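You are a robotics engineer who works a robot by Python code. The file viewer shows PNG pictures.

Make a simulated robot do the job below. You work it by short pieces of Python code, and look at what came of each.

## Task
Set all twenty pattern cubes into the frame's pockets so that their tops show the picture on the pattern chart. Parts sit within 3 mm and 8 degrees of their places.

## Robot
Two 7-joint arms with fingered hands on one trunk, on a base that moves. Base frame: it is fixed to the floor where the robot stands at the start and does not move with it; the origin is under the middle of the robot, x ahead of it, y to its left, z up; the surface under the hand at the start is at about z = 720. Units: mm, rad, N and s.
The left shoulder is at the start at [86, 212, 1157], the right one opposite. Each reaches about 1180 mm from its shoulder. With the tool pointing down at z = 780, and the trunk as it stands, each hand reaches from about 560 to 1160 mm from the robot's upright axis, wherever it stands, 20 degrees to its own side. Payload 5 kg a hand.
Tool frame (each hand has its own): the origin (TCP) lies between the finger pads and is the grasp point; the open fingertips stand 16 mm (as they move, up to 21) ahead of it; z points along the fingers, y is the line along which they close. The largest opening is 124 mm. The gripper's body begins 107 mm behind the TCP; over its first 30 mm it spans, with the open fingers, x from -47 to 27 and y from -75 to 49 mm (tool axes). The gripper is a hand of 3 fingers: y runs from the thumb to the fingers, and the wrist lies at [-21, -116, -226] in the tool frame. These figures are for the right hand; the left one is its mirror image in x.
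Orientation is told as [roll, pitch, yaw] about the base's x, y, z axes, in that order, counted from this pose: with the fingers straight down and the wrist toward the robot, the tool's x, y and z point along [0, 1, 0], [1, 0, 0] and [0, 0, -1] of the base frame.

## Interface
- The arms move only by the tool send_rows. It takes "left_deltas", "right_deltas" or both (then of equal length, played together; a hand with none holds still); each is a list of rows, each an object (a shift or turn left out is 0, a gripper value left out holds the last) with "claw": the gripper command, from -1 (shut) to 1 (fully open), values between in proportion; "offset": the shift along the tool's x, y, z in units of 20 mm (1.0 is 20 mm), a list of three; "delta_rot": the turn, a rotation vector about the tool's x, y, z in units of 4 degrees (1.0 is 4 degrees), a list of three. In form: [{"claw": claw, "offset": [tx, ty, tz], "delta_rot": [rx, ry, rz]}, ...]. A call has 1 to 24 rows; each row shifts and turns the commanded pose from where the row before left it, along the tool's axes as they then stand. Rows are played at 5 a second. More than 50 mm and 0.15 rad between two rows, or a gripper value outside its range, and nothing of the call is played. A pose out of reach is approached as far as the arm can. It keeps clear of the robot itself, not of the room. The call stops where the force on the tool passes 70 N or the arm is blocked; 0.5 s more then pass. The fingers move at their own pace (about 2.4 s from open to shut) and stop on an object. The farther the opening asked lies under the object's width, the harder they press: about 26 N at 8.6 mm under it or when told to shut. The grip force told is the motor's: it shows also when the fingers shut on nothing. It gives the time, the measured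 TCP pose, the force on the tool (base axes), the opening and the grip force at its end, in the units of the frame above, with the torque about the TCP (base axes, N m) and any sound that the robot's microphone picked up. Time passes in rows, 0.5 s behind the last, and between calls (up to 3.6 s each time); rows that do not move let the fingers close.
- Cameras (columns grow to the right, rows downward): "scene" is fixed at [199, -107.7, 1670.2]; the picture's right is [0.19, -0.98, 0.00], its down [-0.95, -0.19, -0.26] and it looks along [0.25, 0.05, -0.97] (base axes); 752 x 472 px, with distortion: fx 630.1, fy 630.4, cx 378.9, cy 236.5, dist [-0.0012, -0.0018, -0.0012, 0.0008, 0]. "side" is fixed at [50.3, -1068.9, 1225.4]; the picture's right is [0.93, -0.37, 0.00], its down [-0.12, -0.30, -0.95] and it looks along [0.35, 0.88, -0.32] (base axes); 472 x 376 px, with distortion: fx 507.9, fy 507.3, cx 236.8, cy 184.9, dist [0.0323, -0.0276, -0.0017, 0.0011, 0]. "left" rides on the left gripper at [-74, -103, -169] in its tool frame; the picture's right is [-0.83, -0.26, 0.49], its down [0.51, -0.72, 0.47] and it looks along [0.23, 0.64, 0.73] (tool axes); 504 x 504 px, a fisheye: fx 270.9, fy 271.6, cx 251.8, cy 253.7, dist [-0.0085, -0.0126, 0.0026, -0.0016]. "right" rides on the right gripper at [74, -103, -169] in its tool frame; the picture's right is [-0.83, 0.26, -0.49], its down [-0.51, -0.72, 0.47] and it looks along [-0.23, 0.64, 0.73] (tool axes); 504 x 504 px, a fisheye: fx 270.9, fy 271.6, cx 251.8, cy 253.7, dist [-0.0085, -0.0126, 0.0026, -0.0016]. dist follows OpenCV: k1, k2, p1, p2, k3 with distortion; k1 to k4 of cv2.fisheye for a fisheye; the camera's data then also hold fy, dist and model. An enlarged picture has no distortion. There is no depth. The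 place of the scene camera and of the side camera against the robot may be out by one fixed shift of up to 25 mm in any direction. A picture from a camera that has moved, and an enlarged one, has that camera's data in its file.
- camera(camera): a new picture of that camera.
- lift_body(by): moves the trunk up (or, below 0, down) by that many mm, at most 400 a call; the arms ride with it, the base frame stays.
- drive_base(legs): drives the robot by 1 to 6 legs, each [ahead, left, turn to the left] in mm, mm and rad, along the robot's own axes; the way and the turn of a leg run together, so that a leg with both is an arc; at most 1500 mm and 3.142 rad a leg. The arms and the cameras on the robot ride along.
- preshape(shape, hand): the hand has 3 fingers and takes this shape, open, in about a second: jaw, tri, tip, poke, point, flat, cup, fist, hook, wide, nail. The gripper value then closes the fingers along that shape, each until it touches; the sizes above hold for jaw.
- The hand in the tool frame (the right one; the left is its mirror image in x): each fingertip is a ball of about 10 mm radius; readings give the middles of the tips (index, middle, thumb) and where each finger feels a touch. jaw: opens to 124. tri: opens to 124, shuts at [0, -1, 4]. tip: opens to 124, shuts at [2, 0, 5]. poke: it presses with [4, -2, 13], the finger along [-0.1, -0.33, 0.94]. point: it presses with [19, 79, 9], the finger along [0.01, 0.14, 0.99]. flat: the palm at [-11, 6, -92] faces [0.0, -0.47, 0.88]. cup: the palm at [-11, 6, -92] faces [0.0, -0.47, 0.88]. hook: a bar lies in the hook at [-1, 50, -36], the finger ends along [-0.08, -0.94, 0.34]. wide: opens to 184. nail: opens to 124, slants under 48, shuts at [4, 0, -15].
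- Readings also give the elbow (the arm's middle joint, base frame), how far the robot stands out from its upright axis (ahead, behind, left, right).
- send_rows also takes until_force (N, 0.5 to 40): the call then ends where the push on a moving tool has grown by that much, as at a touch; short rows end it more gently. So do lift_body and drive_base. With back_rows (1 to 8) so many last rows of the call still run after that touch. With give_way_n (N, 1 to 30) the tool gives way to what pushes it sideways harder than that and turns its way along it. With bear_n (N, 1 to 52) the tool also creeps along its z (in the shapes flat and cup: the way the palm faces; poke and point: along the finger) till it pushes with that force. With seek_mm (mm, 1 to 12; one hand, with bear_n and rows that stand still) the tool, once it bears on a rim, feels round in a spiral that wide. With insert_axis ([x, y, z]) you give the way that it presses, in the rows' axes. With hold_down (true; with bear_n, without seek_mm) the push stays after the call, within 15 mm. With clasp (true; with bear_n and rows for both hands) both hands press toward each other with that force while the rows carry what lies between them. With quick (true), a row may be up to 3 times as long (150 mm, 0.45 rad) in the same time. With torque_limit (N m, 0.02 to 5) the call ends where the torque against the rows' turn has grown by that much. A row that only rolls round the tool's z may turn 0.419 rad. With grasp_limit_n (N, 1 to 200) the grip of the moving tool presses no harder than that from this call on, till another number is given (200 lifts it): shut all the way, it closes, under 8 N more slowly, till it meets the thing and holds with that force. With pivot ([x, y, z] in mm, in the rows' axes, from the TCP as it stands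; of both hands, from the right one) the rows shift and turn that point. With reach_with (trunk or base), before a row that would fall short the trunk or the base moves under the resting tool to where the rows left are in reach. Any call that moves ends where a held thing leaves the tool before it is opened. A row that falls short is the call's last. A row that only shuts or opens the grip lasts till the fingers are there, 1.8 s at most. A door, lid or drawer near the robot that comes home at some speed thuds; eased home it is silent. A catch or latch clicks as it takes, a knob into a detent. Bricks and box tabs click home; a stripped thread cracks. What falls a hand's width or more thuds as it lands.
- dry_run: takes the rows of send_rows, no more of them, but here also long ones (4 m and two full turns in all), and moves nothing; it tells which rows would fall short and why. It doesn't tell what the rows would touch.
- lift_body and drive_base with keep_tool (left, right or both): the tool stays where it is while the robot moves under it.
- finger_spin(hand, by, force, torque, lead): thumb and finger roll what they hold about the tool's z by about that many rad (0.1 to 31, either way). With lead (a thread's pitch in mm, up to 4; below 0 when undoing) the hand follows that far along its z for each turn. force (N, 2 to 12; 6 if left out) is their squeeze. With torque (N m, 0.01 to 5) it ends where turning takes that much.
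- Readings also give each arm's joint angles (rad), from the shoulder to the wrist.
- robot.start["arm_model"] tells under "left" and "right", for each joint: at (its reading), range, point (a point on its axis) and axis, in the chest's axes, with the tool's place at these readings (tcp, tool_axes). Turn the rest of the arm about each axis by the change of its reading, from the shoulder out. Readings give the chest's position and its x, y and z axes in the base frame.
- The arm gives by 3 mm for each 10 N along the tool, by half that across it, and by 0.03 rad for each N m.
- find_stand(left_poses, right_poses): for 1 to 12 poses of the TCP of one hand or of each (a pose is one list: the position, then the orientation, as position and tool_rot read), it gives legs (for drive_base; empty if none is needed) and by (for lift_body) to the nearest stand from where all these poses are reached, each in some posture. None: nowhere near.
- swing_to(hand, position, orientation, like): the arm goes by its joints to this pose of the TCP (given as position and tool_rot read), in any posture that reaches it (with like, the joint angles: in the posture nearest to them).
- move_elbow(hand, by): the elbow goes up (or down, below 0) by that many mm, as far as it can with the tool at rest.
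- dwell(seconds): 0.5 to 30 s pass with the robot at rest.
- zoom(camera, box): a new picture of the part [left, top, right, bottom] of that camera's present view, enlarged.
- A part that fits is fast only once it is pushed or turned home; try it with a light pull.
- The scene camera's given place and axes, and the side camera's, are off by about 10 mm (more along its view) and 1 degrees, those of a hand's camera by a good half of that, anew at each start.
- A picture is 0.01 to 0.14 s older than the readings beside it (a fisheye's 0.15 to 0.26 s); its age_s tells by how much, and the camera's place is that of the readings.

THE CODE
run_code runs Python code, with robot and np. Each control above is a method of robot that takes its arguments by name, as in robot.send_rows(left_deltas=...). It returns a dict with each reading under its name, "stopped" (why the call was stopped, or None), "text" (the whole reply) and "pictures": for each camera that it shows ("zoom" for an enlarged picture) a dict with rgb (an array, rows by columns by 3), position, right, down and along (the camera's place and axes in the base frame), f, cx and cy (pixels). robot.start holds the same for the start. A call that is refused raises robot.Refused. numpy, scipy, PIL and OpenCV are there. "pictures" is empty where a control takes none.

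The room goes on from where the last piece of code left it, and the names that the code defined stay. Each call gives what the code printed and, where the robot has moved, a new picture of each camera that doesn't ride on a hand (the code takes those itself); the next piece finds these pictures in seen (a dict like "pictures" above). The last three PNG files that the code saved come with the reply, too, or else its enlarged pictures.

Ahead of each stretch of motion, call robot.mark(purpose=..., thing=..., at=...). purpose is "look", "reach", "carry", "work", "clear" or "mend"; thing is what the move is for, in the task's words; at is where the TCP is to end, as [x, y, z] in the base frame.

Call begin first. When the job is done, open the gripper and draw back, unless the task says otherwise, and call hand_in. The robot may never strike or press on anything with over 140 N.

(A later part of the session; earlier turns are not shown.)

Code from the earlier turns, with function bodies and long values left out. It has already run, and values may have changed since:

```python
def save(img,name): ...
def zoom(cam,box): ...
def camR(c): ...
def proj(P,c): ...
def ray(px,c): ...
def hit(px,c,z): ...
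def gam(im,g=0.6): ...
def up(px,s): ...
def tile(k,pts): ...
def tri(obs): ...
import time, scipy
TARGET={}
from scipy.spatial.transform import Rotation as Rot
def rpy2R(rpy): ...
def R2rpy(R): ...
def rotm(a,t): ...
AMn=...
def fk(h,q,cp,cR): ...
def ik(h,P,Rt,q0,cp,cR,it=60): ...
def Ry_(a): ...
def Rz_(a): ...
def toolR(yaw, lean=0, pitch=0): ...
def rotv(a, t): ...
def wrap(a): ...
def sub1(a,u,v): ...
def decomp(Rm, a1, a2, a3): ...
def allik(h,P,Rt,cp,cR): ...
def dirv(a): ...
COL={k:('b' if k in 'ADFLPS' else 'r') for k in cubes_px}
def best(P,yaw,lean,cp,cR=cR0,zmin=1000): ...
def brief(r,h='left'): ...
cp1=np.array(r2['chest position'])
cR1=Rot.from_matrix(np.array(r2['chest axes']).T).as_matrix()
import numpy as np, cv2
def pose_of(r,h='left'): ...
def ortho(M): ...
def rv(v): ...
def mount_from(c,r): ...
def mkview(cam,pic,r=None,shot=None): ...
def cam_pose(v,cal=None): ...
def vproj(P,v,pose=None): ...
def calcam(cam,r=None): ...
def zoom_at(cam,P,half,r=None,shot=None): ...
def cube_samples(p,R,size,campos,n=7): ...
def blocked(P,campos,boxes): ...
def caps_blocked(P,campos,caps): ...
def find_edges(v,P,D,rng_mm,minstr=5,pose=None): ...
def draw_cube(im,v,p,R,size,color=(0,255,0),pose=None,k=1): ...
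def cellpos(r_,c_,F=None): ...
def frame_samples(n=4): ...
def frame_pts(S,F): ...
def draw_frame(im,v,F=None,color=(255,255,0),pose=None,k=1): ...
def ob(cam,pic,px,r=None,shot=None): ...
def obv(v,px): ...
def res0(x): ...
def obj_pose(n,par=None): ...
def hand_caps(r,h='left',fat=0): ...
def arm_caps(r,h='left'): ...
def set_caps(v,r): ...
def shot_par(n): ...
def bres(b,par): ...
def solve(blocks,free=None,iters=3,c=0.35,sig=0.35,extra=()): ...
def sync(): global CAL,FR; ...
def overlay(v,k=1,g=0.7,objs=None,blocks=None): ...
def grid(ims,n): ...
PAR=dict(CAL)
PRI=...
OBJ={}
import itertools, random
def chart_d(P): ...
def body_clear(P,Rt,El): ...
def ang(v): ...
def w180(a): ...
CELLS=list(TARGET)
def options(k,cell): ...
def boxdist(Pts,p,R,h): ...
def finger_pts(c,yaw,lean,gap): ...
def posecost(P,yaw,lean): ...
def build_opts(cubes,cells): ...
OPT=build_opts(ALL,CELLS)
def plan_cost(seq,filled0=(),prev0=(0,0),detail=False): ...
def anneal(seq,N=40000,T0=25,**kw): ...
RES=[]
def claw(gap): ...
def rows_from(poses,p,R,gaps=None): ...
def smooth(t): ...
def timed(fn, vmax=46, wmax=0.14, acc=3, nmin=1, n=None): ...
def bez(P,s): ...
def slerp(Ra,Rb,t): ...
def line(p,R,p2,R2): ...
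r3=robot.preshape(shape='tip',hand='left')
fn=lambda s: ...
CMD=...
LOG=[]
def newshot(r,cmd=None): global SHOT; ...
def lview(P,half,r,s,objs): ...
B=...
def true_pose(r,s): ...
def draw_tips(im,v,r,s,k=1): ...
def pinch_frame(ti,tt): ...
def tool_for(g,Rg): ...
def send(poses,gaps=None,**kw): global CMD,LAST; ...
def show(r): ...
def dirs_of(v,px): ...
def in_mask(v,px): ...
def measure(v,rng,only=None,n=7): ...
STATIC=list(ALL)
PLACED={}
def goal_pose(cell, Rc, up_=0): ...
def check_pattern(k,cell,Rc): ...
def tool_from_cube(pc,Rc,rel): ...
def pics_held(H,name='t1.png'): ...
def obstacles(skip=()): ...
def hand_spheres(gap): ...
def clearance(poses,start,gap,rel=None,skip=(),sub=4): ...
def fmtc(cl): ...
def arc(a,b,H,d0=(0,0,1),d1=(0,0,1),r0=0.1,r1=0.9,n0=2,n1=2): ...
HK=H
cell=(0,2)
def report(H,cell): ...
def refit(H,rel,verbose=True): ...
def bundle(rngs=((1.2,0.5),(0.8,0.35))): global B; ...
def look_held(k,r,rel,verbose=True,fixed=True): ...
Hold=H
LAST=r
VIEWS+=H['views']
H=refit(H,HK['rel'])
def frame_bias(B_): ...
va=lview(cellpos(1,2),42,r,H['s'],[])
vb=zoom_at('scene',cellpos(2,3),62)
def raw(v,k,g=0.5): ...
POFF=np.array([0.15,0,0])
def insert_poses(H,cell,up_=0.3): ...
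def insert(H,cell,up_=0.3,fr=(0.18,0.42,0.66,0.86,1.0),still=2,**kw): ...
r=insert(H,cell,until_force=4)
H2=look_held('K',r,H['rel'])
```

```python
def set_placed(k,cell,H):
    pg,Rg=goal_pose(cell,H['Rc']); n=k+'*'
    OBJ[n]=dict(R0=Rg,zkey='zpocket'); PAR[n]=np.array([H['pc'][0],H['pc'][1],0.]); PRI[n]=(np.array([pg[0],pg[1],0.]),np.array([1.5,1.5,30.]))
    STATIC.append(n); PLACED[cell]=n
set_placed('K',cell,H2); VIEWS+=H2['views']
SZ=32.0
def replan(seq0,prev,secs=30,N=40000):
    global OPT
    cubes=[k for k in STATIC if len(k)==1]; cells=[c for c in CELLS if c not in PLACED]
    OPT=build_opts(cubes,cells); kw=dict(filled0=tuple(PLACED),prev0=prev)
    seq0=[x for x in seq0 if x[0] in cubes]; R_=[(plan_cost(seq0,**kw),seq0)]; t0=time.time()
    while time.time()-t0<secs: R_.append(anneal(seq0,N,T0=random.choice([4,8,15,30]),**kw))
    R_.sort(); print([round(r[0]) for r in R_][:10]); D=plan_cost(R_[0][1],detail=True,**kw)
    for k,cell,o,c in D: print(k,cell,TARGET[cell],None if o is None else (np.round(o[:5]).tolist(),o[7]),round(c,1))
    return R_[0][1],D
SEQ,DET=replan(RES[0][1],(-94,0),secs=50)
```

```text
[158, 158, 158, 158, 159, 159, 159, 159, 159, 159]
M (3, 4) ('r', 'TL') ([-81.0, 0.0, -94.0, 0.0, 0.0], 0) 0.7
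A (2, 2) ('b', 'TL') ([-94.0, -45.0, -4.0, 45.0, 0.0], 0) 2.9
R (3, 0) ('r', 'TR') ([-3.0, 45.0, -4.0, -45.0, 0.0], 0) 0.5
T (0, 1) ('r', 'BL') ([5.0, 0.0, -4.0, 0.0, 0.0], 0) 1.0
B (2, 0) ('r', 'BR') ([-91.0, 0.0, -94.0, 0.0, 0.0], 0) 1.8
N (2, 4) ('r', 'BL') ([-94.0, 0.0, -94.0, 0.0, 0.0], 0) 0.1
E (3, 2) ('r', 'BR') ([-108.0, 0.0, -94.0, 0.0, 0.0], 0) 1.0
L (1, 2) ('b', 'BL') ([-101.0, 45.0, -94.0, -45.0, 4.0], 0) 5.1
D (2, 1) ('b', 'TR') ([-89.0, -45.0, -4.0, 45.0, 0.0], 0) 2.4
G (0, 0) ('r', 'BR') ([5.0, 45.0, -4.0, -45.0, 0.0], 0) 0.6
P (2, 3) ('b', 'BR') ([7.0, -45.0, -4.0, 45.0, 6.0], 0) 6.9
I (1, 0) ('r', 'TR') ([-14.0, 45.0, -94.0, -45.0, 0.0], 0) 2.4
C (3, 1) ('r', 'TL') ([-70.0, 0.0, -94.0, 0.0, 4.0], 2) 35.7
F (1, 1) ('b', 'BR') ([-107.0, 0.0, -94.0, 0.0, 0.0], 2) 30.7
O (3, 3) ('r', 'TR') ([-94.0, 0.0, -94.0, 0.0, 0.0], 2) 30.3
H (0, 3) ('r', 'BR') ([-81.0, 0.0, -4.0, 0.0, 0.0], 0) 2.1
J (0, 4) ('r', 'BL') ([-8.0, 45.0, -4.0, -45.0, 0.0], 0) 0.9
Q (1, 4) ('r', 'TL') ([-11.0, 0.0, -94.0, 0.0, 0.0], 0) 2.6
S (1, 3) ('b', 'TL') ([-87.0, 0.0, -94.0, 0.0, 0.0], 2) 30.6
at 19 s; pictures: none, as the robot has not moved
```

```python
GP,GR=pinch_frame([-1.9,21.3,4.3],[-0.6,-25.3,2.7])
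EB_T=np.array([0.8,0,0]); EB_F=np.array([-0.1,0,0.9])
def grasp_pose(k,y1,l1,h=9.):
    p,R=obj_pose(k)
    ax=[s*R[:,i] for i in range(3) for s in (1,-1) if abs(R[2,i])<.5]; a=max(ax,key=lambda v:v@dirv(y1)); y=ang(a); assert abs(w180(y-y1))<8
    Rg=toolR(y,l1); g=p-Rg[:,2]*(SZ/2-h if l1==0 else 9.0)
    tp,tR=tool_for(g,Rg); return tp,tR,(tR.T@(p-tp),tR.T@R),Rg
def plan_pick(k,y1,l1,H=820,h=9.,d0=(0,0,1),d1=(0,0,1),gap=44,**kw):
    tp,tR,rel,Rg=grasp_pose(k,y1,l1,h); tp=tp-EB_T
    ps=timed(arc(CMD,(tp,tR),H,d0,d1,**kw))
    print('pick',k,len(ps),'rows:',fmtc(clearance(ps,CMD,gap)))
    return ps,rel
def reach_ok(ps,start=None):
    if start is not None: ps=start+ps
    k=max(1,int(np.ceil(len(ps)/24))); sel=ps[len(ps)%k+k-1::k] if k>1 else ps
    t=robot.dry_run(left_deltas=rows_from(sel,*CMD))['text']
    if not t.startswith('every row'): print(t)
    return t.startswith('every row')
def send_long(ps,gaps,**kw):
    while len(ps)>24:
        n=min(24,len(ps)-4); r=send(ps[:n],gaps[:n],**kw); ps,gaps=ps[n:],gaps[n:]
        if r['stopped']: return r
    return send(ps,gaps,**kw)
NAME=lambda k:'pattern cube, %s and white'%('red' if COL[k]=='r' else 'blue')
def do_pick(k,ps,release=True,gap=44,force=5,relgap=42,nclear=2):
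    global CMD
    assert reach_ok(ps)
    if release:
        robot.mark(purpose='reach',thing=NAME(k)+' (after letting go of the last)',at=ps[-1][0].round().tolist())
        P=[tuple(CMD)]+ps+[ps[-1]]*2; G=[relgap]+[None]*nclear+[gap if abs(gap-relgap)>=3 else None]+[None]*(len(ps)-nclear-1)+[None,0]
    else:
        robot.mark(purpose='reach',thing=NAME(k),at=ps[-1][0].round().tolist())
        P=ps+[ps[-1]]*2; G=[gap]+[None]*(len(ps)-1)+[None,0]
    r=send_long(P,G,grasp_limit_n=force); show(r); return r
def plan_carry(k,cell,rel,y2,l2,H=825,up_=10.,**kw):
    fy=np.degrees(PAR['frame'][3]/1000); y=fy+90*round((y2-fy)/90)
    Rc=toolR(y,l2)@GR.T@rel[1]; pg,Rg=goal_pose(cell,Rc,up_); check_pattern(k,cell,Rg)
    tp,tR=tool_from_cube(pg+POFF,Rg,rel); tp=tp-EB_F
    ps=timed(arc(CMD,(tp,tR),H,**kw)); p,R=ps[-1]; q=ps[-2][0]
    ps=ps[:-1]+[(p+(q-p)*0.25,slerp(R,ps[-2][1],0.25)),(p,R)]
    print('carry',k,len(ps),'rows:',fmtc(clearance(ps,CMD,31,rel,skip=[k])))
    return ps
def do_carry(k,cell,ps,rel,still=2):
    assert reach_ok(ps)
    robot.mark(purpose='carry',thing=NAME(k)+' into its frame pocket',at=(ps[-1][0]-[0,0,10]).round().tolist())
    r=send_long(ps+[ps[-1]]*still,[None]*(len(ps)+still)); show(r)
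    if k in STATIC: STATIC.remove(k)
    H=look_held(k,r,rel); report(H,cell); pics_held(H); return H
def held_ok(r): return (not r['stopped']) and 27<r['left_finger_gap']<34 and r['left_grasp_force']>2.5
k='M'; cell=(3,4)
ps,rel=plan_pick(k,-81,0,gap=44)
r=do_pick(k,ps,relgap=44)
if held_ok(r):
    Hg=look_held(k,r,rel); rel=Hg['rel']
    ps=plan_carry(k,cell,rel,-94,0); H=do_carry(k,cell,ps,rel)
```

```text
pick M 14 rows: 4K* 4K* 17K* 32K* 49F 44F 43F 43F 42G 42L 32L 20M 5M 4M
t 25.0 pos [ 399.5 -251.4  749.2] -cmd [ 2.1 -0.8  0.1] [ 1.  -3.8  2.6] F [0.4, -0.4, 0.0] gap 30.1 gf 4.8 tips [-1.8, 22.7, 4.8] [0.3, -26.7, 3.3] el [210.2, 277.4, 999.5] chest [-228.2, -101.8, 1168.5] [('left_touch', [[-2.0, 14.5, 5.6], None, [-0.5, -17.0, 2.8]])]
shot 9 [-0.4  2.4  0.8  2.3  1.7  0.8] {'n': 270, 'med': 0.071, 'inl': 1.0} | held [('left', 47, 0.04, 0), ('side', 26, 0.11, 1), ('scene', 25, 0.02, 0)] sd [ 0.15  0.13  0.16 11.45 13.03  4.72]
 true-cmd [1.7  1.62 0.92] [ 3.4 -2.1  3.4]  in hand [-2.52 -1.81 11.26] change [-1.28  0.43  0.77] [ 0.1 -0.1  0.7]
carry M 13 rows: 12ta/21R 26L/21R 28L/23L 39L/29L 46L/35L 51L/39P 48J/38J 48J/36J 46J/35J 50J/40fr 27fr/17fr 17fr/7fr 13fr/3fr
t 28.1 pos [395.  106.6 765.1] -cmd [ 0.5  0.7 -0.2] [ 2.8 -5.9 -0.5] F [-0.3, 0.0, -0.8] gap 30.1 gf 4.9 tips [-1.8, 22.7, 4.8] [0.3, -26.7, 3.3] el [62.4, 485.2, 1033.4] chest [-228.3, -101.7, 1168.9] [('left_touch', [[-2.3, 15.6, 5.2], None, [-0.2, -17.9, 3.1]])]
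shot 10 [ 0.4 -0.1 -0.3  0.3 -0.4 -0.6] {'n': 134, 'med': 0.105, 'inl': 0.87} | held [('left', 78, 0.04, 0), ('side', 54, 0.11, 6), ('scene', 32, 0.04, 0)] sd [0.09 0.12 0.13 8.53 6.   4.41]
 true-cmd [ 0.91  0.58 -0.44] [ 3.2 -6.3 -1.1]  in hand [-2.4  -1.78 11.4 ] change [0.12 0.03 0.13] [-0.2  0.1  0.6]
 cube - seat [1.35 0.58 8.52] deg [-0.  -0.5 -0.6]
at 28 s; pictures: scene, side, t1.png
```

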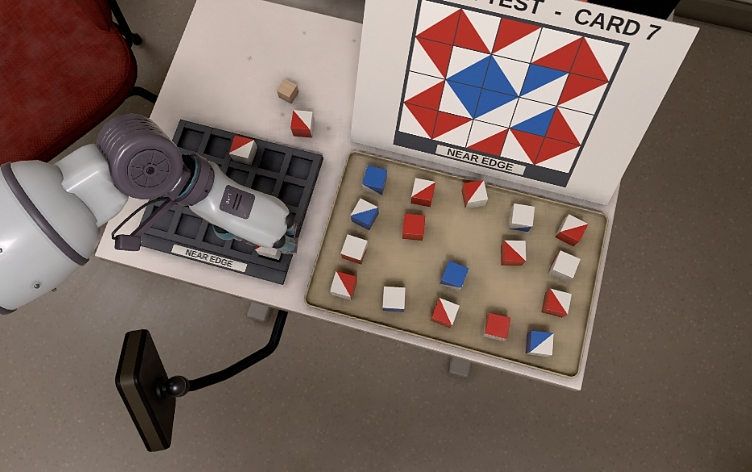

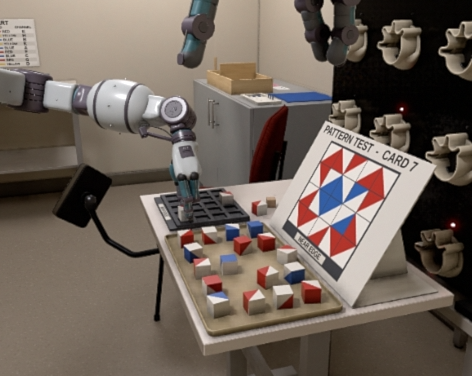

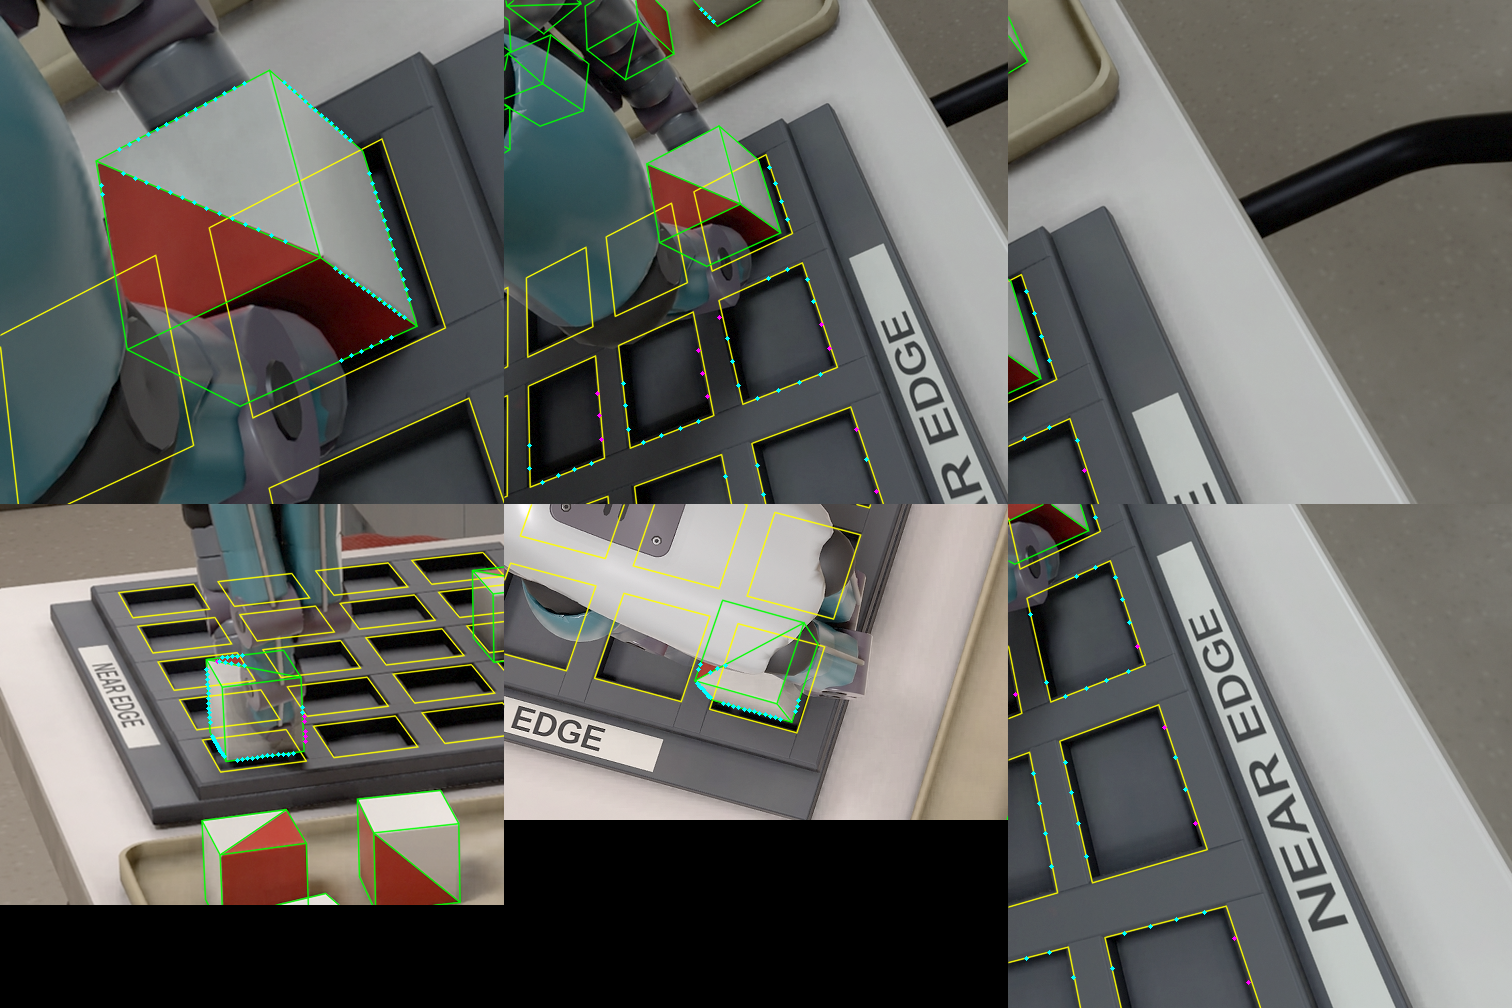

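```python
def insert(H,cell,up_=0.3,still=2,**kw):
    p0,Ra,p1,Rb,dz=insert_poses(H,cell,up_); h0=up_-dz
    hs=[min(h0,max(8.0,h0-3)),6.0,3.5,1.5,up_] if up_<1 else [up_]
    ps=[(np.array([p1[0],p1[1],p0[2]+h-h0]),Rb) for h in hs]
    r=send(ps+[ps[-1]]*still,**kw); show(r); print(' mean force',r.get('left_mean force')); return r
def finish_insert(k,cell,H):
    r=insert(H,cell,until_force=4)
    H2=look_held(k,r,H['rel']); e,er=report(H2,cell); pics_held(H2)
    ok=(not r['stopped']) and abs(e[2])<1.8 and abs(er[:2]).max()<3 and abs(e[:2]).max()<2
    print('SEATED' if ok else 'NOT SEATED')
    if ok: set_placed(k,cell,H2)
    return ok,H2
ok,H2=finish_insert(k,cell,H)
VIEWS+=Hg['views'][1:4]+H['views']
v=zoom_at('scene',cellpos(0,2)+[0,0,20],62); v['objs']=list(STATIC); v['only']=['K*']; set_caps(v,LAST); VIEWS.append(v)
v=zoom_at('side',cellpos(0,2)+[0,0,10],39); v['objs']=list(STATIC); v['only']=['K*']; set_caps(v,LAST); VIEWS.append(v)
bundle(); print(PAR['K*']-PRI['K*'][0])
```

```text
t 29.7 pos [394.  104.1 757.5] -cmd [ 0.5 -1.3  0.5] [ 0.5 -5.7 -2.8] F [0.1, 2.1, 0.6] gap 30.0 gf 5.2 tips [-1.8, 22.7, 4.8] [0.3, -26.7, 3.3] el [62.5, 482.6, 1033.3] chest [-228.3, -101.7, 1168.9] [('left_touch', [[-2.3, 14.6, 5.3], None, [1.0, -17.7, 2.9]])]
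 mean force [-0.4, 1.46, 0.22]
shot 11 [ 1.3  0.2 -0.4  1.1 -1.  -0.6] {'n': 108, 'med': 0.092, 'inl': 0.89} | held [('left', 54, 0.02, 0), ('side', 29, 0.21, 3), ('scene', 17, 0.04, 1)] sd [ 0.11  0.15  0.21 12.62  9.79  5.01]
 true-cmd [ 1.83 -1.1   0.02] [ 1.7 -6.7 -3.4]  in hand [-2.72 -2.42 11.21] change [-0.32 -0.64 -0.18] [ 0.4 -1.2  0.3]
 cube - seat [ 0.78 -1.04  0.92] deg [ 0.4  1.1 -0.5]
SEATED
{'n': 6934, 'med': 0.104, 'inl': 0.92}
scene [  0.29  -3.57   2.4    2.19 -14.93   0.2 ] [1.57 1.34 2.48 1.4  1.24 1.78]
side [ 2.67 -2.74 19.27 -0.93  4.74  4.21] [2.35 2.38 2.12 0.36 1.75 0.72]
left [ -0.49  -2.39  -2.15 -16.56   7.73   1.97] [0.69 0.69 1.9  1.3  1.28 1.57]
size [31.64] [0.06]
ztray [722.69] [1.85]
ztable [718.48] [1.85]
frame [467.07 194.22 734.37 -72.4   46.06  34.69] [0.66 0.64 1.85 1.87 0.08 0.07]
zpocket [728.68] [1.85]
[ 0.872 -0.199  7.968]
at 30 s; pictures: scene, side, t1.png
```

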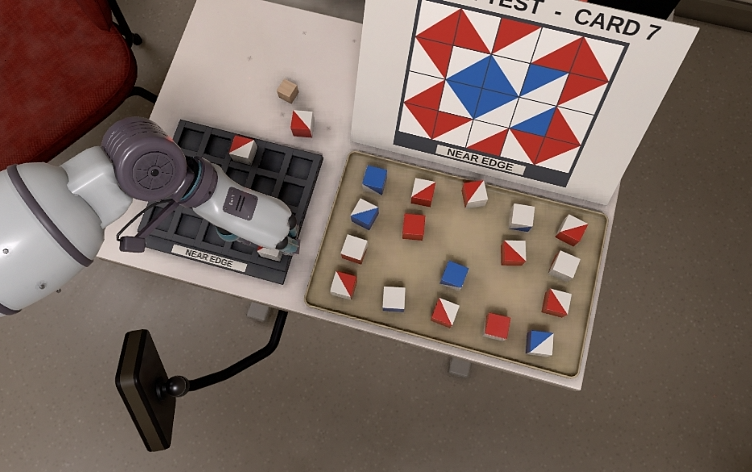

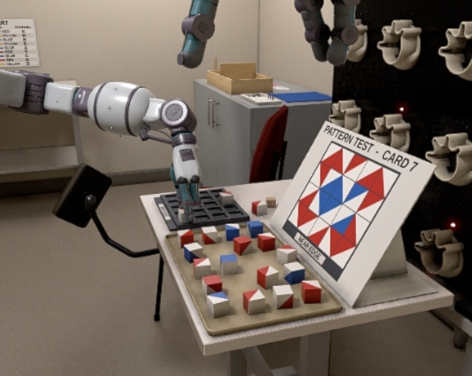

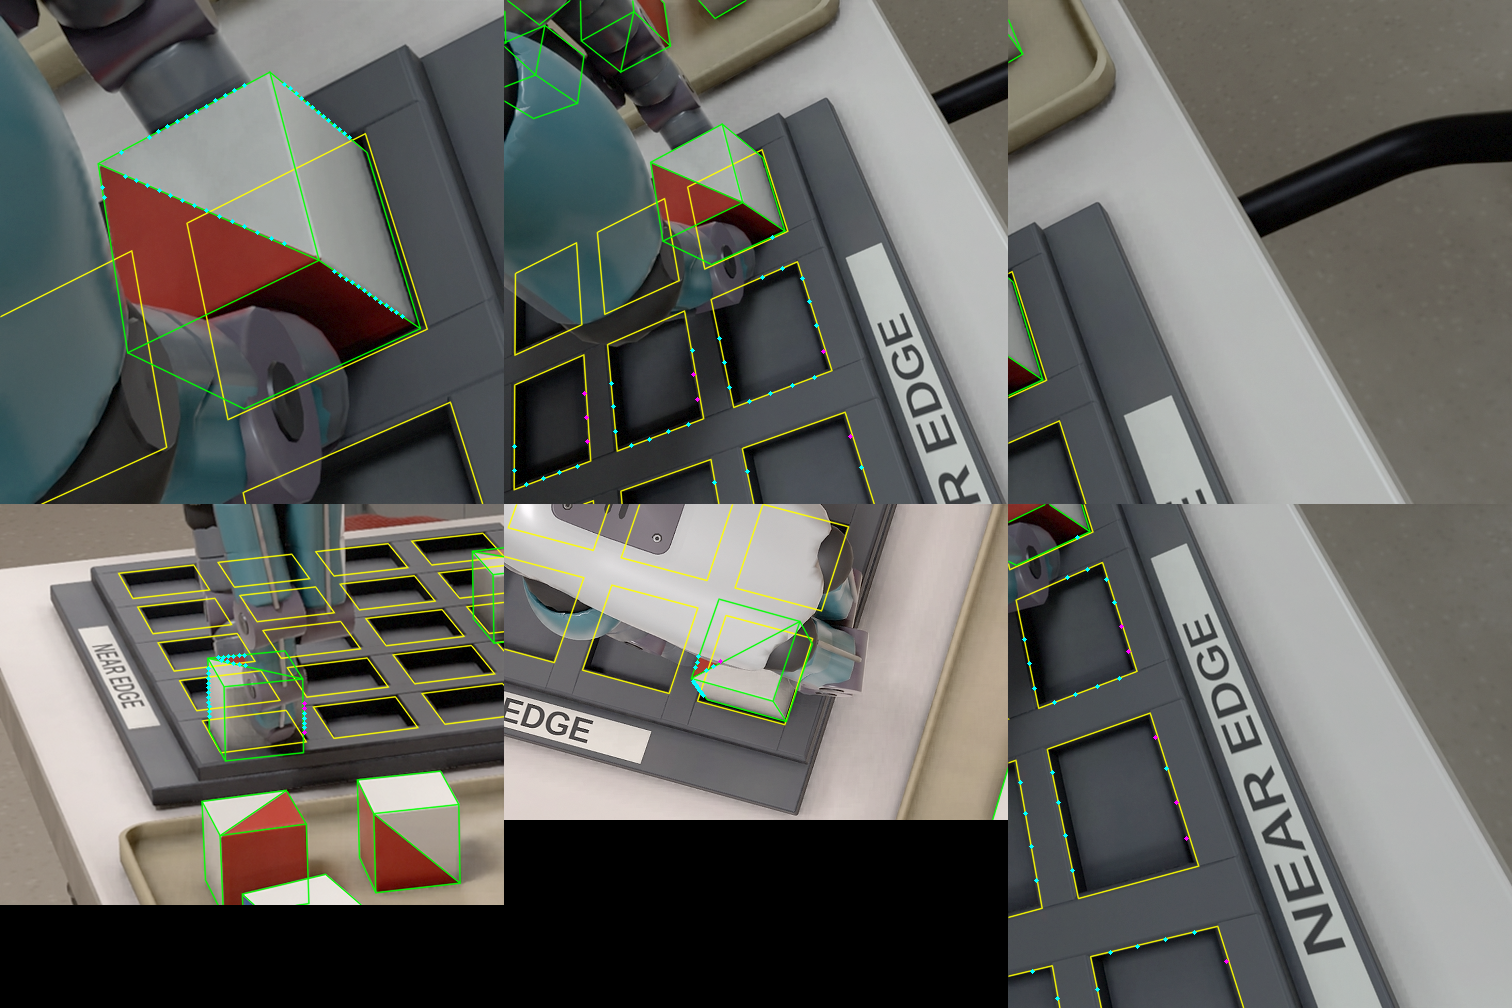

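```python
def table(shots=None):
    for l_ in LOG:
        s=l_['shot']
        if shots and s not in shots: continue
        r=l_['r']; c=l_['cmd']; pt,Rt=true_pose(r,s); p,R=pose_of(r)
        pf,Rf,_,_=fk('left',r['left_joint angles'],cp1,cR1)
        f=lambda R_:(Rot.from_matrix(R_@c[1].T).as_rotvec()*1000).round(0)
        print(s,r['clock'],'true',(pt-c[0]).round(1),f(Rt),'read',(p-c[0]).round(1),f(R),'fk',(pf-c[0]).round(1),f(Rf),r['left_joint angles'],r['chest position'])
table([2,4,6,7,8,9,10,11])
print(LAST['text'])
```

```text
2 11.4 true [ 0.4 -1.8  0.3] [-2.  1.  2.] read [ 1.6 -0.4  0.9] [-3. -1.  1.] fk [ 1.2  0.4 -0.9] [-3.  1.  2.] [1.778, 0.595, -1.335, 1.6, 1.808, -1.222, -0.998] [-227.8, -101.5, 1168.8]
4 14.3 true [ 1.5 -0.9 -0.2] [ 2. -3.  1.] read [ 1.  -1.1  0.3] [ 2. -2.  3.] fk [2.6 0.  0.3] [ 2. -3.  2.] [1.714, 0.592, -1.346, 1.562, 1.805, -1.161, -1.059] [-227.2, -101.5, 1168.1]
6 16.9 true [-0.4  0.6  4. ] [ 0. -0.  1.] read [-0.3  1.6  1.5] [-4.  2.  0.] fk [-0.6  1.6 -1.9] [-5.  4.  1.] [1.738, 0.768, -1.222, 1.133, 1.965, -1.333, -1.377] [-228.0, -101.6, 1170.6]
7 17.4 true [-0.6  0.6  1.3] [-1.  1. -1.] read [-0.6  1.4  1.7] [-2.  1. -3.] fk [-0.4  2.4 -0.7] [-2.  1.  0.] [1.74, 0.77, -1.223, 1.136, 1.963, -1.332, -1.377] [-228.2, -101.5, 1170.6]
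8 18.9 true [ 0.5 -0.2  0.3] [3. 0. 5.] read [ 1.1 -0.3  1.1] [ 3. -0.  4.] fk [ 0.6  1.5 -2.3] [2. 2. 8.] [1.726, 0.754, -1.223, 1.112, 1.948, -1.325, -1.401] [-228.5, -101.5, 1170.6]
9 25.0 true [1.8 0.5 0.8] [ 2. -3.  3.] read [ 2.1 -0.8  0.1] [ 1. -4.  3.] fk [2.9 1.2 1.1] [ 2. -3.  3.] [1.765, 0.424, -1.47, 1.648, 1.363, -0.874, -0.22] [-228.2, -101.8, 1168.5]
10 28.1 true [ 0.7  0.4 -0.5] [ 3. -6. -1.] read [ 0.5  0.7 -0.2] [ 3. -6. -1.] fk [ 1.3  1.4 -1.1] [ 3. -4.  1.] [1.681, 0.969, -1.309, 1.693, 1.888, -1.093, -1.073] [-228.3, -101.7, 1168.9]
11 29.7 true [ 1.8 -1.1  0. ] [ 2. -7. -3.] read [ 0.5 -1.3  0.5] [ 1. -6. -3.] fk [ 2.1 -0.7 -0.2] [ 1. -5. -3.] [1.672, 0.962, -1.311, 1.686, 1.885, -1.086, -1.068] [-228.3, -101.7, 1168.9]
clock: 29.7
left_position: [394.0, 104.1, 757.5]
left_tool_rot: [-0.003, -0.035, -1.595]
left_force: [0.1, 2.1, 0.6]
left_mean force: [-0.4, 1.46, 0.22]
left_torque: [0.04, -0.04, -0.01]
left_finger_gap: 30.0
left_grasp_force: 5.2
left_shape: tip
left_fingertips: [[-1.8, 22.7, 4.8], [11.5, -3.4, -68.6], [0.3, -26.7, 3.3]]
left_touch: [[-2.3, 14.6, 5.3], -, [1.0, -17.7, 2.9]]
left_joint angles: [1.672, 0.962, -1.311, 1.686, 1.885, -1.086, -1.068]
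left_elbow: [62.5, 482.6, 1033.3]
right_position: [268.1, -618.3, 1211.0]
right_tool_rot: [0.0, 0.001, 0.001]
right_force: [0.0, 0.3, -0.6]
right_mean force: [0.57, -0.25, 0.1]
right_torque: [-0.01, 0.0, -0.01]
right_finger_gap: 123.6
right_grasp_force: 0.1
right_shape: jaw
right_fingertips: [[8.9, 70.8, 4.4], [-16.2, 72.1, 5.3], [-0.3, -71.9, 1.5]]
right_joint angles: [1.018, 2.061, -0.162, 1.99, 1.908, -1.056, 0.337]
right_elbow: [-275.0, -733.1, 1372.2]
left joints allow a turn about the tool's z of: [2.269, -3.491]
trunk travel left (down, up): [-352.0, 212.0]
robot x, y, heading: [-298.0, -100.2, 0.002]
stands out: [782.0, 284.0, 673.0, 726.0]
chest position: [-228.3, -101.7, 1168.9]
chest axes: [[0.8436, 0.0001, -0.537], [-0.0002, 1.0, -0.0001], [0.537, 0.0002, 0.8436]]
at 30 s; pictures: none, as the robot has not moved
```

```python
def jac(q):
    p,R,pts,axs=fk('left',q,cp1,cR1); return np.vstack([np.cross(axs,p-pts).T,axs.T*1000])/1000
for l_ in LOG:
    s=l_['shot']
    if s in (3,5,6): continue
    r=l_['r']; c=l_['cmd']; q=np.array(r['left_joint angles']); J=jac(q)
    pf,Rf,_,_=fk('left',q,cp1,cR1); pt,Rt=true_pose(r,s)
    e=np.r_[pt-c[0],Rot.from_matrix(Rt@c[1].T).as_rotvec()*1000]
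    N=np.linalg.svd(J)[2][-1]; N*=np.sign(N[2])
    print(s,'dq',(np.linalg.pinv(J)@e).round(1),'down 10mm',(np.linalg.pinv(J)@np.r_[0,0,-10,0,0,0]).round(0),'null',N.round(2))
print(jac(q).round(2))
```

```text
2 dq [-0.3 -2.4  0.7 -1.5  0.4  2.2  2.4] down 10mm [-11.  -2.  -5.  -6.  -6.   8.  -9.] null [-0.46 -0.09  0.66 -0.   -0.41 -0.41  0.1 ]
4 dq [ 1.3 -2.8 -0.9 -3.  -2.9  1.   0.9] down 10mm [-10.  -3.  -4.  -9.  -5.   8. -11.] null [-0.45 -0.08  0.66 -0.   -0.43 -0.4   0.1 ]
7 dq [ 0.8  1.5  0.7  1.   1.8 -2.7 -0. ] down 10mm [-10.  -5.  -2. -10.  -1.   8. -12.] null [-0.37 -0.1   0.73 -0.   -0.48 -0.28  0.12]
8 dq [ 1.3  0.1 -1.4  2.  -3.3  3.2  6.9] down 10mm [-10.  -5.  -2. -11.  -1.   8. -12.] null [-0.36 -0.1   0.73 -0.   -0.49 -0.28  0.12]
9 dq [ 2.  -0.2 -0.1 -1.1 -3.6 -0.3  2.7] down 10mm [-11.  -2.  -5.  -9.  -6.  10.  -7.] null [-0.49 -0.04  0.65 -0.   -0.33 -0.47 -0.13]
10 dq [ 0.2  0.7 -0.7  1.8 -5.5  2.9 -1.2] down 10mm [-11.  -4.  -4.  -8.  -4.  10. -11.] null [-0.52 -0.08  0.72 -0.   -0.32 -0.31  0.11]
11 dq [ 1.3 -3.  -0.3 -1.1 -4.6  1.7 -2.8] down 10mm [-11.  -4.  -4.  -8.  -4.  10. -11.] null [-0.51 -0.08  0.72 -0.   -0.32 -0.31  0.11]
[[ 0.4   0.01  0.33 -0.32 -0.13  0.22 -0.04]
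 [ 0.    0.72 -0.05 -0.39 -0.17 -0.12 -0.02]
 [ 0.61 -0.    0.5   0.14  0.11  0.04  0.01]
 [ 0.    0.45 -0.51 -0.25 -0.76 -0.5   0.02]
 [-1.    0.   -0.82 -0.15  0.64 -0.67  0.63]
 [ 0.    0.89  0.26 -0.96  0.1   0.55  0.78]]
at 30 s; pictures: none, as the robot has not moved
```

```python
GP,GR=pinch_frame([-1.8,22.3,4.7],[0.0,-26.4,3.1]); EB_T=np.array([1.6,0,0.3]); EB_F=np.array([0.6,0,0.2]); POFF=np.array([0.,0,0])
def cycle(k,cell,y1,l1,y2,l2,pk={},ck={},gap=44,force=5,h=9.):
    ps,rel=plan_pick(k,y1,l1,gap=gap,h=h,**pk)
    r=do_pick(k,ps,relgap=44,gap=gap,force=force)
    assert held_ok(r)
    Hg=look_held(k,r,rel); rel=Hg['rel']; GRASP[k]=Hg
    ps=plan_carry(k,cell,rel,y2,l2,**ck); return do_carry(k,cell,ps,rel)
GRASP={}
k='N'; cell=(2,4)
H=cycle(k,cell,-94,0,-94,0)
```

```text
pick N 13 rows: 5M* 6M* 20M* 37M* 42J 43J 45L 42L 39L 35N 20N 5N 0ri
t 35.5 pos [ 391.2 -330.8  750.3] -cmd [ 1.1 -1.   1.1] [-0.4 -5.2  2.1] F [0.9, 0.0, 0.6] gap 26.4 gf 4.7 tips [-2.6, 22.3, 5.4] [0.0, -25.7, 4.1] el [231.1, 195.9, 994.6] chest [-227.9, -101.1, 1170.6] [('left_touch', [[-1.2, 15.4, 4.7], None, [-0.5, -17.1, 4.0]])]
Traceback (most recent call last):
  File "code36", line 11, in <module>
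    H=cycle(k,cell,-94,0,-94,0)
  File "code36", line 6, in cycle
    assert held_ok(r)
           ~~~~~~~^^^
AssertionError
at 36 s; pictures: scene, side
```

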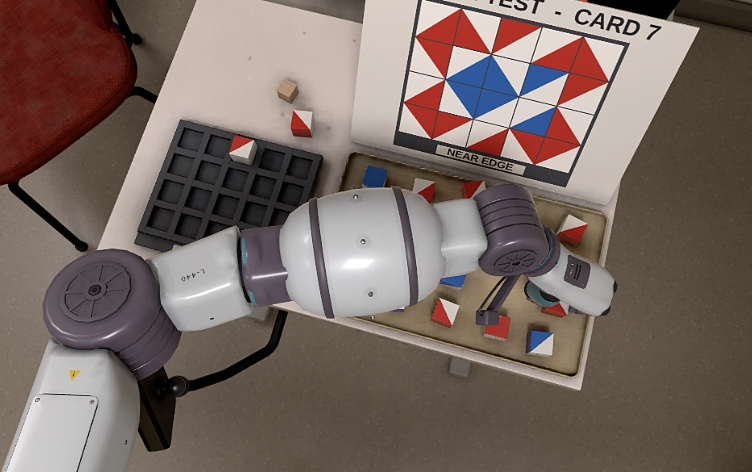

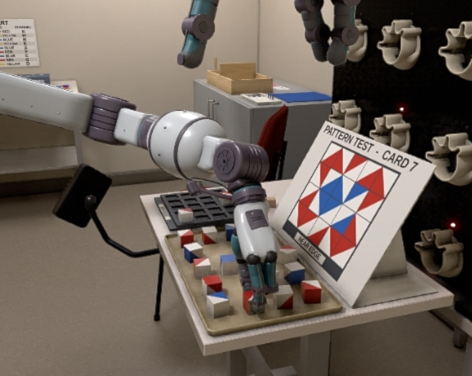

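```python
def held_ok(r):
    t=r.get('left_touch'); return (not r['stopped']) and t is not None and t[0] is not None and t[2] is not None and 28<t[0][1]-t[2][1]<37 and r['left_grasp_force']>2.5
rN=LAST; tp,tR,rel,_=grasp_pose('N',-94,0)
Hg=look_held(k,rN,rel); rel=Hg['rel']; GRASP[k]=Hg
ps=plan_carry(k,cell,rel,-94,0); H=do_carry(k,cell,ps,rel)
def follow(q,poses,start=None,sub=3,kn=0.0,W=None):
    q=np.array(q,float); m=AMn['left']; lo,hi=m['rng'].T; mid=(lo+hi)/2; hw=(hi-lo)/2; out=[]
    p,R,pts,axs=fk('left',q,cp1,cR1); prev=start or (p,R); W=np.ones(7) if W is None else W
    for ps_ in poses:
        for t in np.arange(1,sub+1)/sub:
            P,Rt=line(*prev,*ps_)(t)
            for it in range(2):
                p,R,pts,axs=fk('left',q,cp1,cR1)
                e=np.r_[(P-p)/1000,Rot.from_matrix(Rt@R.T).as_rotvec()]; J=np.vstack([np.cross(axs,p-pts).T/1000,axs.T])
                Ji=(J*W).T@np.linalg.inv((J*W)@J.T+1e-6*np.eye(6)); u=(q-mid)/hw
                q=q+Ji@e-(it==0)*kn/sub*(np.eye(7)-Ji@J)@(u/hw)
        p,R,pts,axs=fk('left',q,cp1,cR1); out.append((q.copy(),pts[3],np.min(np.minimum(q-lo,hi-q)))); prev=ps_
    return out
seq=[(r3['left_joint angles'],pose_of(r3),r3['left_elbow'])]+[(l_['r']['left_joint angles'],l_['cmd'],l_['r']['left_elbow']) for l_ in LOG if l_['shot'] not in (3,5,6)]
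for a,b in zip(seq,seq[1:]):
    ps_=timed(line(*a[1],*b[1])); print(np.round(b[2]),[follow(a[0],ps_,kn=kn)[-1][1].round(0).tolist() for kn in (0,0.05,0.3)])
```

```text
shot 12 [ 0.2  1.1 -1.  -1.6  0.2 -2.8] {'n': 123, 'med': 0.053, 'inl': 1.0} | held [('left', 35, 0.03, 0), ('side', 27, 0.06, 1), ('scene', 19, 0.08, 0)] sd [ 0.12  0.16  0.19 12.92 11.99  6.34]
 true-cmd [1.34 0.07 0.13] [-2.  -5.  -0.7]  in hand [-0.99 -2.55 10.44] change [-0.1  -0.27 -0.46] [-0.7 -0.4  0.7]
carry N 14 rows: 6ri/19ri 23ri/25I 44I/31I 45L/37H 44L/36L 48L/38L 49L/41L 48J/38J 47J/37J 43J/35J 34M*/19M* 22M*/12M* 17fr/7fr 13fr/3fr
t 38.9 pos [437.8 101.7 765.4] -cmd [0.1 0.1 0.6] [-0.8 -1.7 -2.9] F [-0.3, -1.4, -0.1] gap 25.0 gf 5.5 tips [-1.3, 21.7, 6.3] [0.0, -25.7, 4.1] el [92.1, 458.3, 1029.6] chest [-226.6, -100.6, 1168.2] [('left_touch', [[-2.3, 15.5, 4.2], None, [-1.1, -17.3, 3.0]])]
shot 13 [ 1.2 -1.1 -1.  -0.5  0.6 -0.7] {'n': 332, 'med': 0.095, 'inl': 0.91} | held [('left', 58, 0.09, 0), ('side', 66, 0.14, 6), ('scene', 47, 0.06, 0)] sd [0.08 0.1  0.12 7.76 6.94 4.52]
 true-cmd [ 1.32 -1.01 -0.37] [-1.3 -1.1 -3.6]  in hand [-0.99 -2.27 10.96] change [0.   0.28 0.52] [ 0.2 -0.4  0. ]
 cube - seat [ 0.73 -1.31  8.91] deg [ 0.2  0.3 -0.2]
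[ 179.  350. 1019.] [[183.0, 352.0, 1024.0], [178.0, 348.0, 1005.0], [165.0, 329.0, 953.0]]
[171. 352. 995.] [[171.0, 351.0, 992.0], [170.0, 350.0, 988.0], [164.0, 345.0, 968.0]]
[ 132.  416. 1031.] [[134.0, 421.0, 1028.0], [132.0, 418.0, 1018.0], [128.0, 403.0, 982.0]]
[ 136.  414. 1024.] [[136.0, 416.0, 1022.0], [135.0, 415.0, 1021.0], [134.0, 413.0, 1014.0]]
[ 210.  277. 1000.] [[208.0, 276.0, 989.0], [200.0, 272.0, 967.0], [174.0, 253.0, 907.0]]
[  62.  485. 1033.] [[63.0, 487.0, 1036.0], [60.0, 485.0, 1024.0], [50.0, 473.0, 978.0]]
[  62.  483. 1033.] [[63.0, 486.0, 1031.0], [62.0, 486.0, 1030.0], [60.0, 484.0, 1022.0]]
[231. 196. 995.] [[232.0, 195.0, 993.0], [225.0, 193.0, 974.0], [202.0, 177.0, 921.0]]
[  92.  458. 1030.] [[92.0, 463.0, 1031.0], [88.0, 460.0, 1016.0], [78.0, 444.0, 965.0]]
at 39 s; pictures: scene, side, t1.png
```

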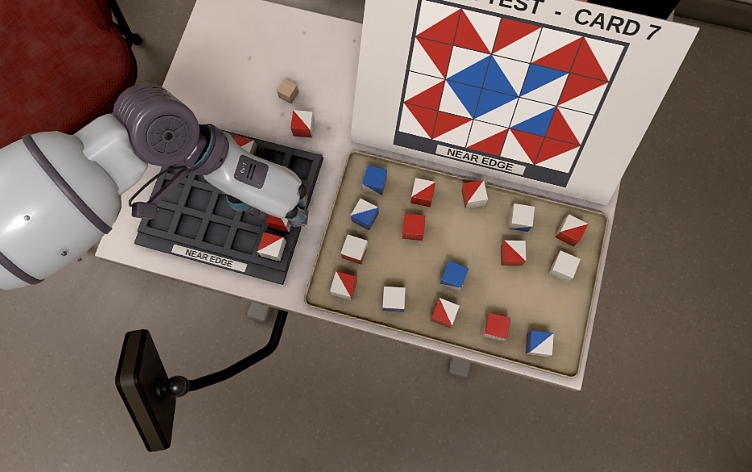

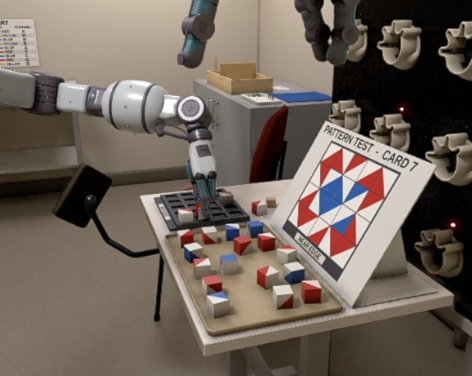

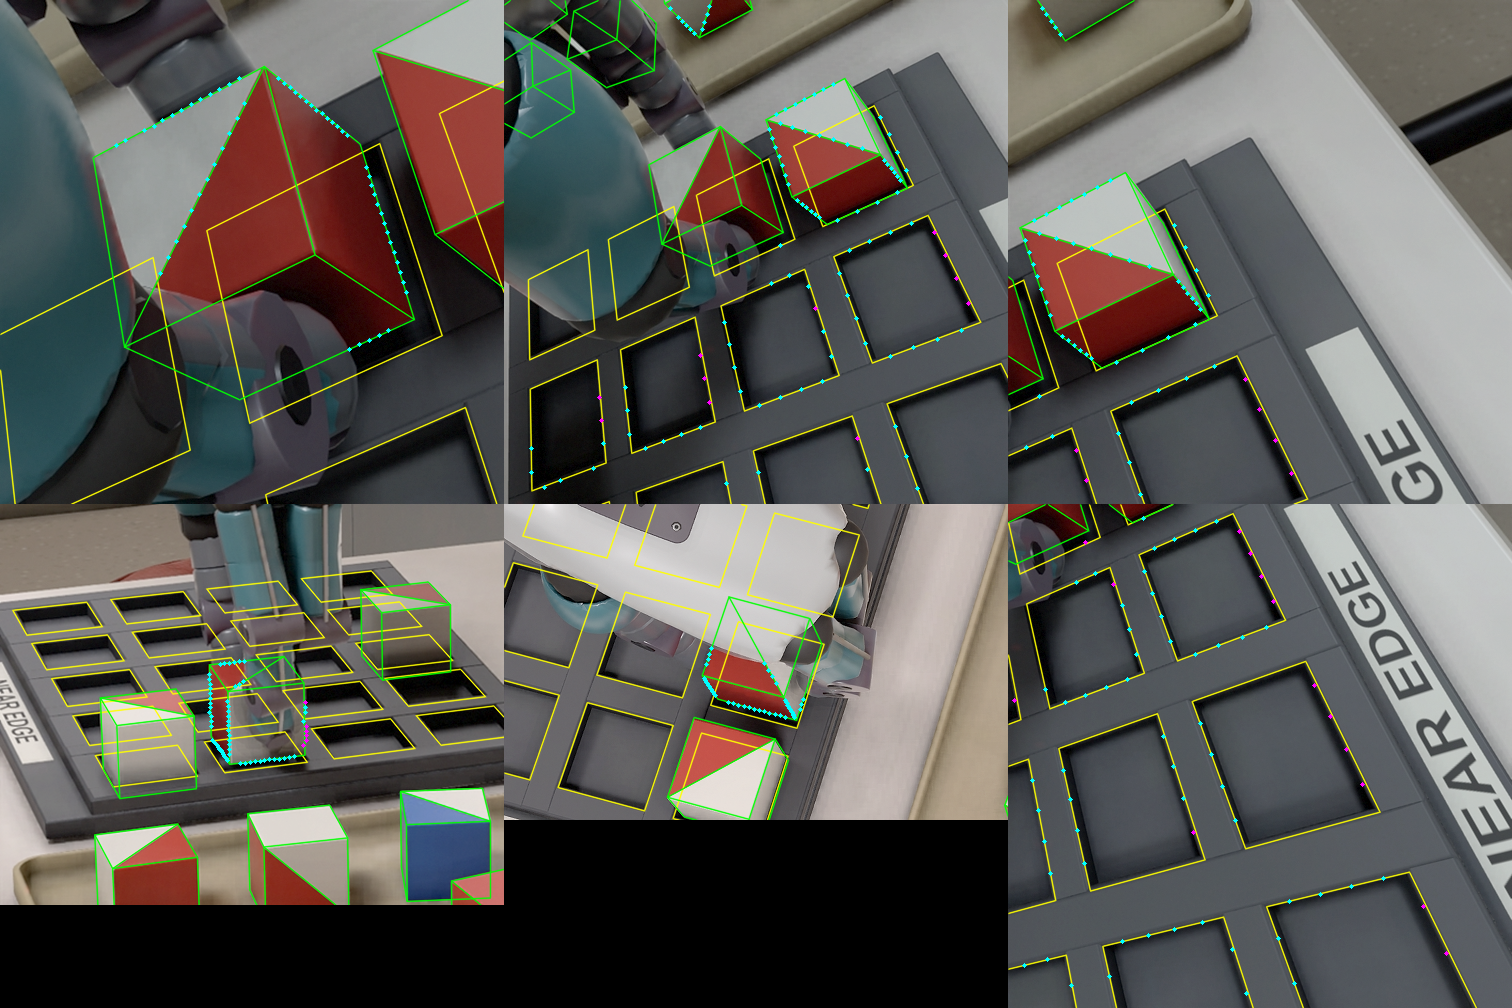

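```python
ok,H2=finish_insert(k,cell,H)
VIEWS+=GRASP[k]['views'][1:4]+H['views']
```

```text
t 40.7 pos [437.8 102.3 756.2] -cmd [ 0.9 -0.7  0. ] [ 4.6 -4.8  2.3] F [0.2, 0.3, 0.3] gap 25.0 gf 5.0 tips [-1.3, 21.7, 6.3] [0.0, -25.7, 4.1] el [87.9, 463.6, 1025.5] chest [-226.7, -100.6, 1168.2] [('left_touch', [[-2.1, 14.7, 5.1], None, [-1.9, -17.8, 3.8]])]
 mean force [0.07, 0.21, -0.25]
shot 14 [ 0.4 -0.3 -0.6 -0.9  0.8 -0.8] {'n': 307, 'med': 0.104, 'inl': 0.93} | held [('left', 36, 0.07, 0), ('side', 34, 0.08, 0), ('scene', 30, 0.02, 1)] sd [ 0.1   0.13  0.19 10.79 10.45  4.94]
 true-cmd [ 1.27 -0.95 -0.58] [ 3.7 -4.   1.6]  in hand [-1.05 -2.3  10.75] change [-0.06 -0.03 -0.21] [0.1 0.1 0.2]
 cube - seat [-0.09  0.14  0.31] deg [ 0.3 -0.3  0.1]
SEATED
at 41 s; pictures: scene, side, t1.png
```

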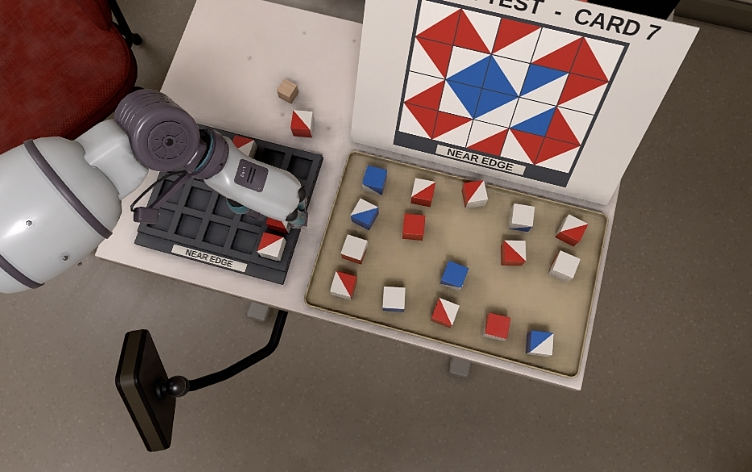

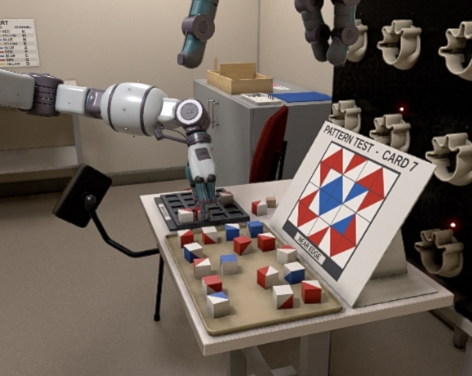

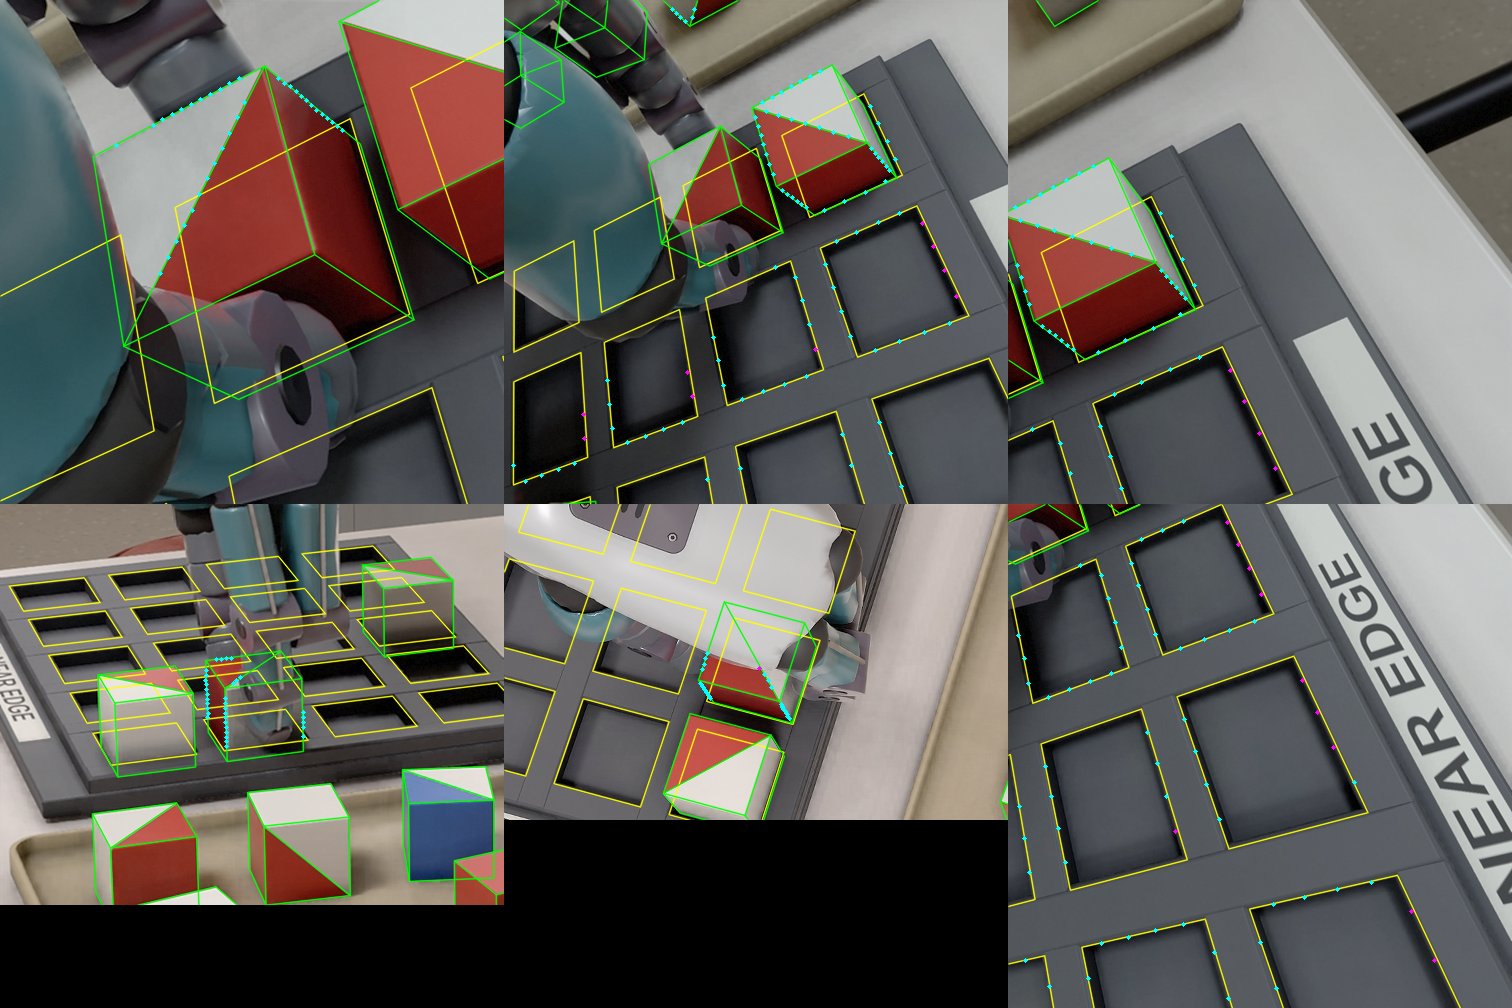

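```python
r=LAST; s=H2['s']; pt,Rt=true_pose(r,s)
va=zoom_at('side',pt+[0,0,30],39); vb=zoom_at('scene',pt+[0,0,30],62); vc=lview(pt+Rt@[0,10,-30],70,r,s,[])
def drawS(v,k,S_,pt,Rt):
    im=raw(v,k,0.65).copy(); pose=cam_pose(v,PAR)
    for c in S_:
        P=pt+Rt@c[:3]; q=(vproj(P,v,pose)[0]+.5)*k-.5; rad=c[3]*v['f']/((P-pose[0])@pose[1][:,2])*k
        cv2.circle(im,tuple(q.astype(int)),max(1,int(rad)),(255,255,0),1,cv2.LINE_AA)
    return im
save(grid([raw(va,2,.65),raw(vb,1.4,.65),raw(vc,1.5,.65),drawS(va,2,hand_spheres(31),pt,Rt)],2),'t1.png')
KV=(va,vb,vc,pt,Rt)
```

```text
at 41 s; pictures: none, as the robot has not moved
```

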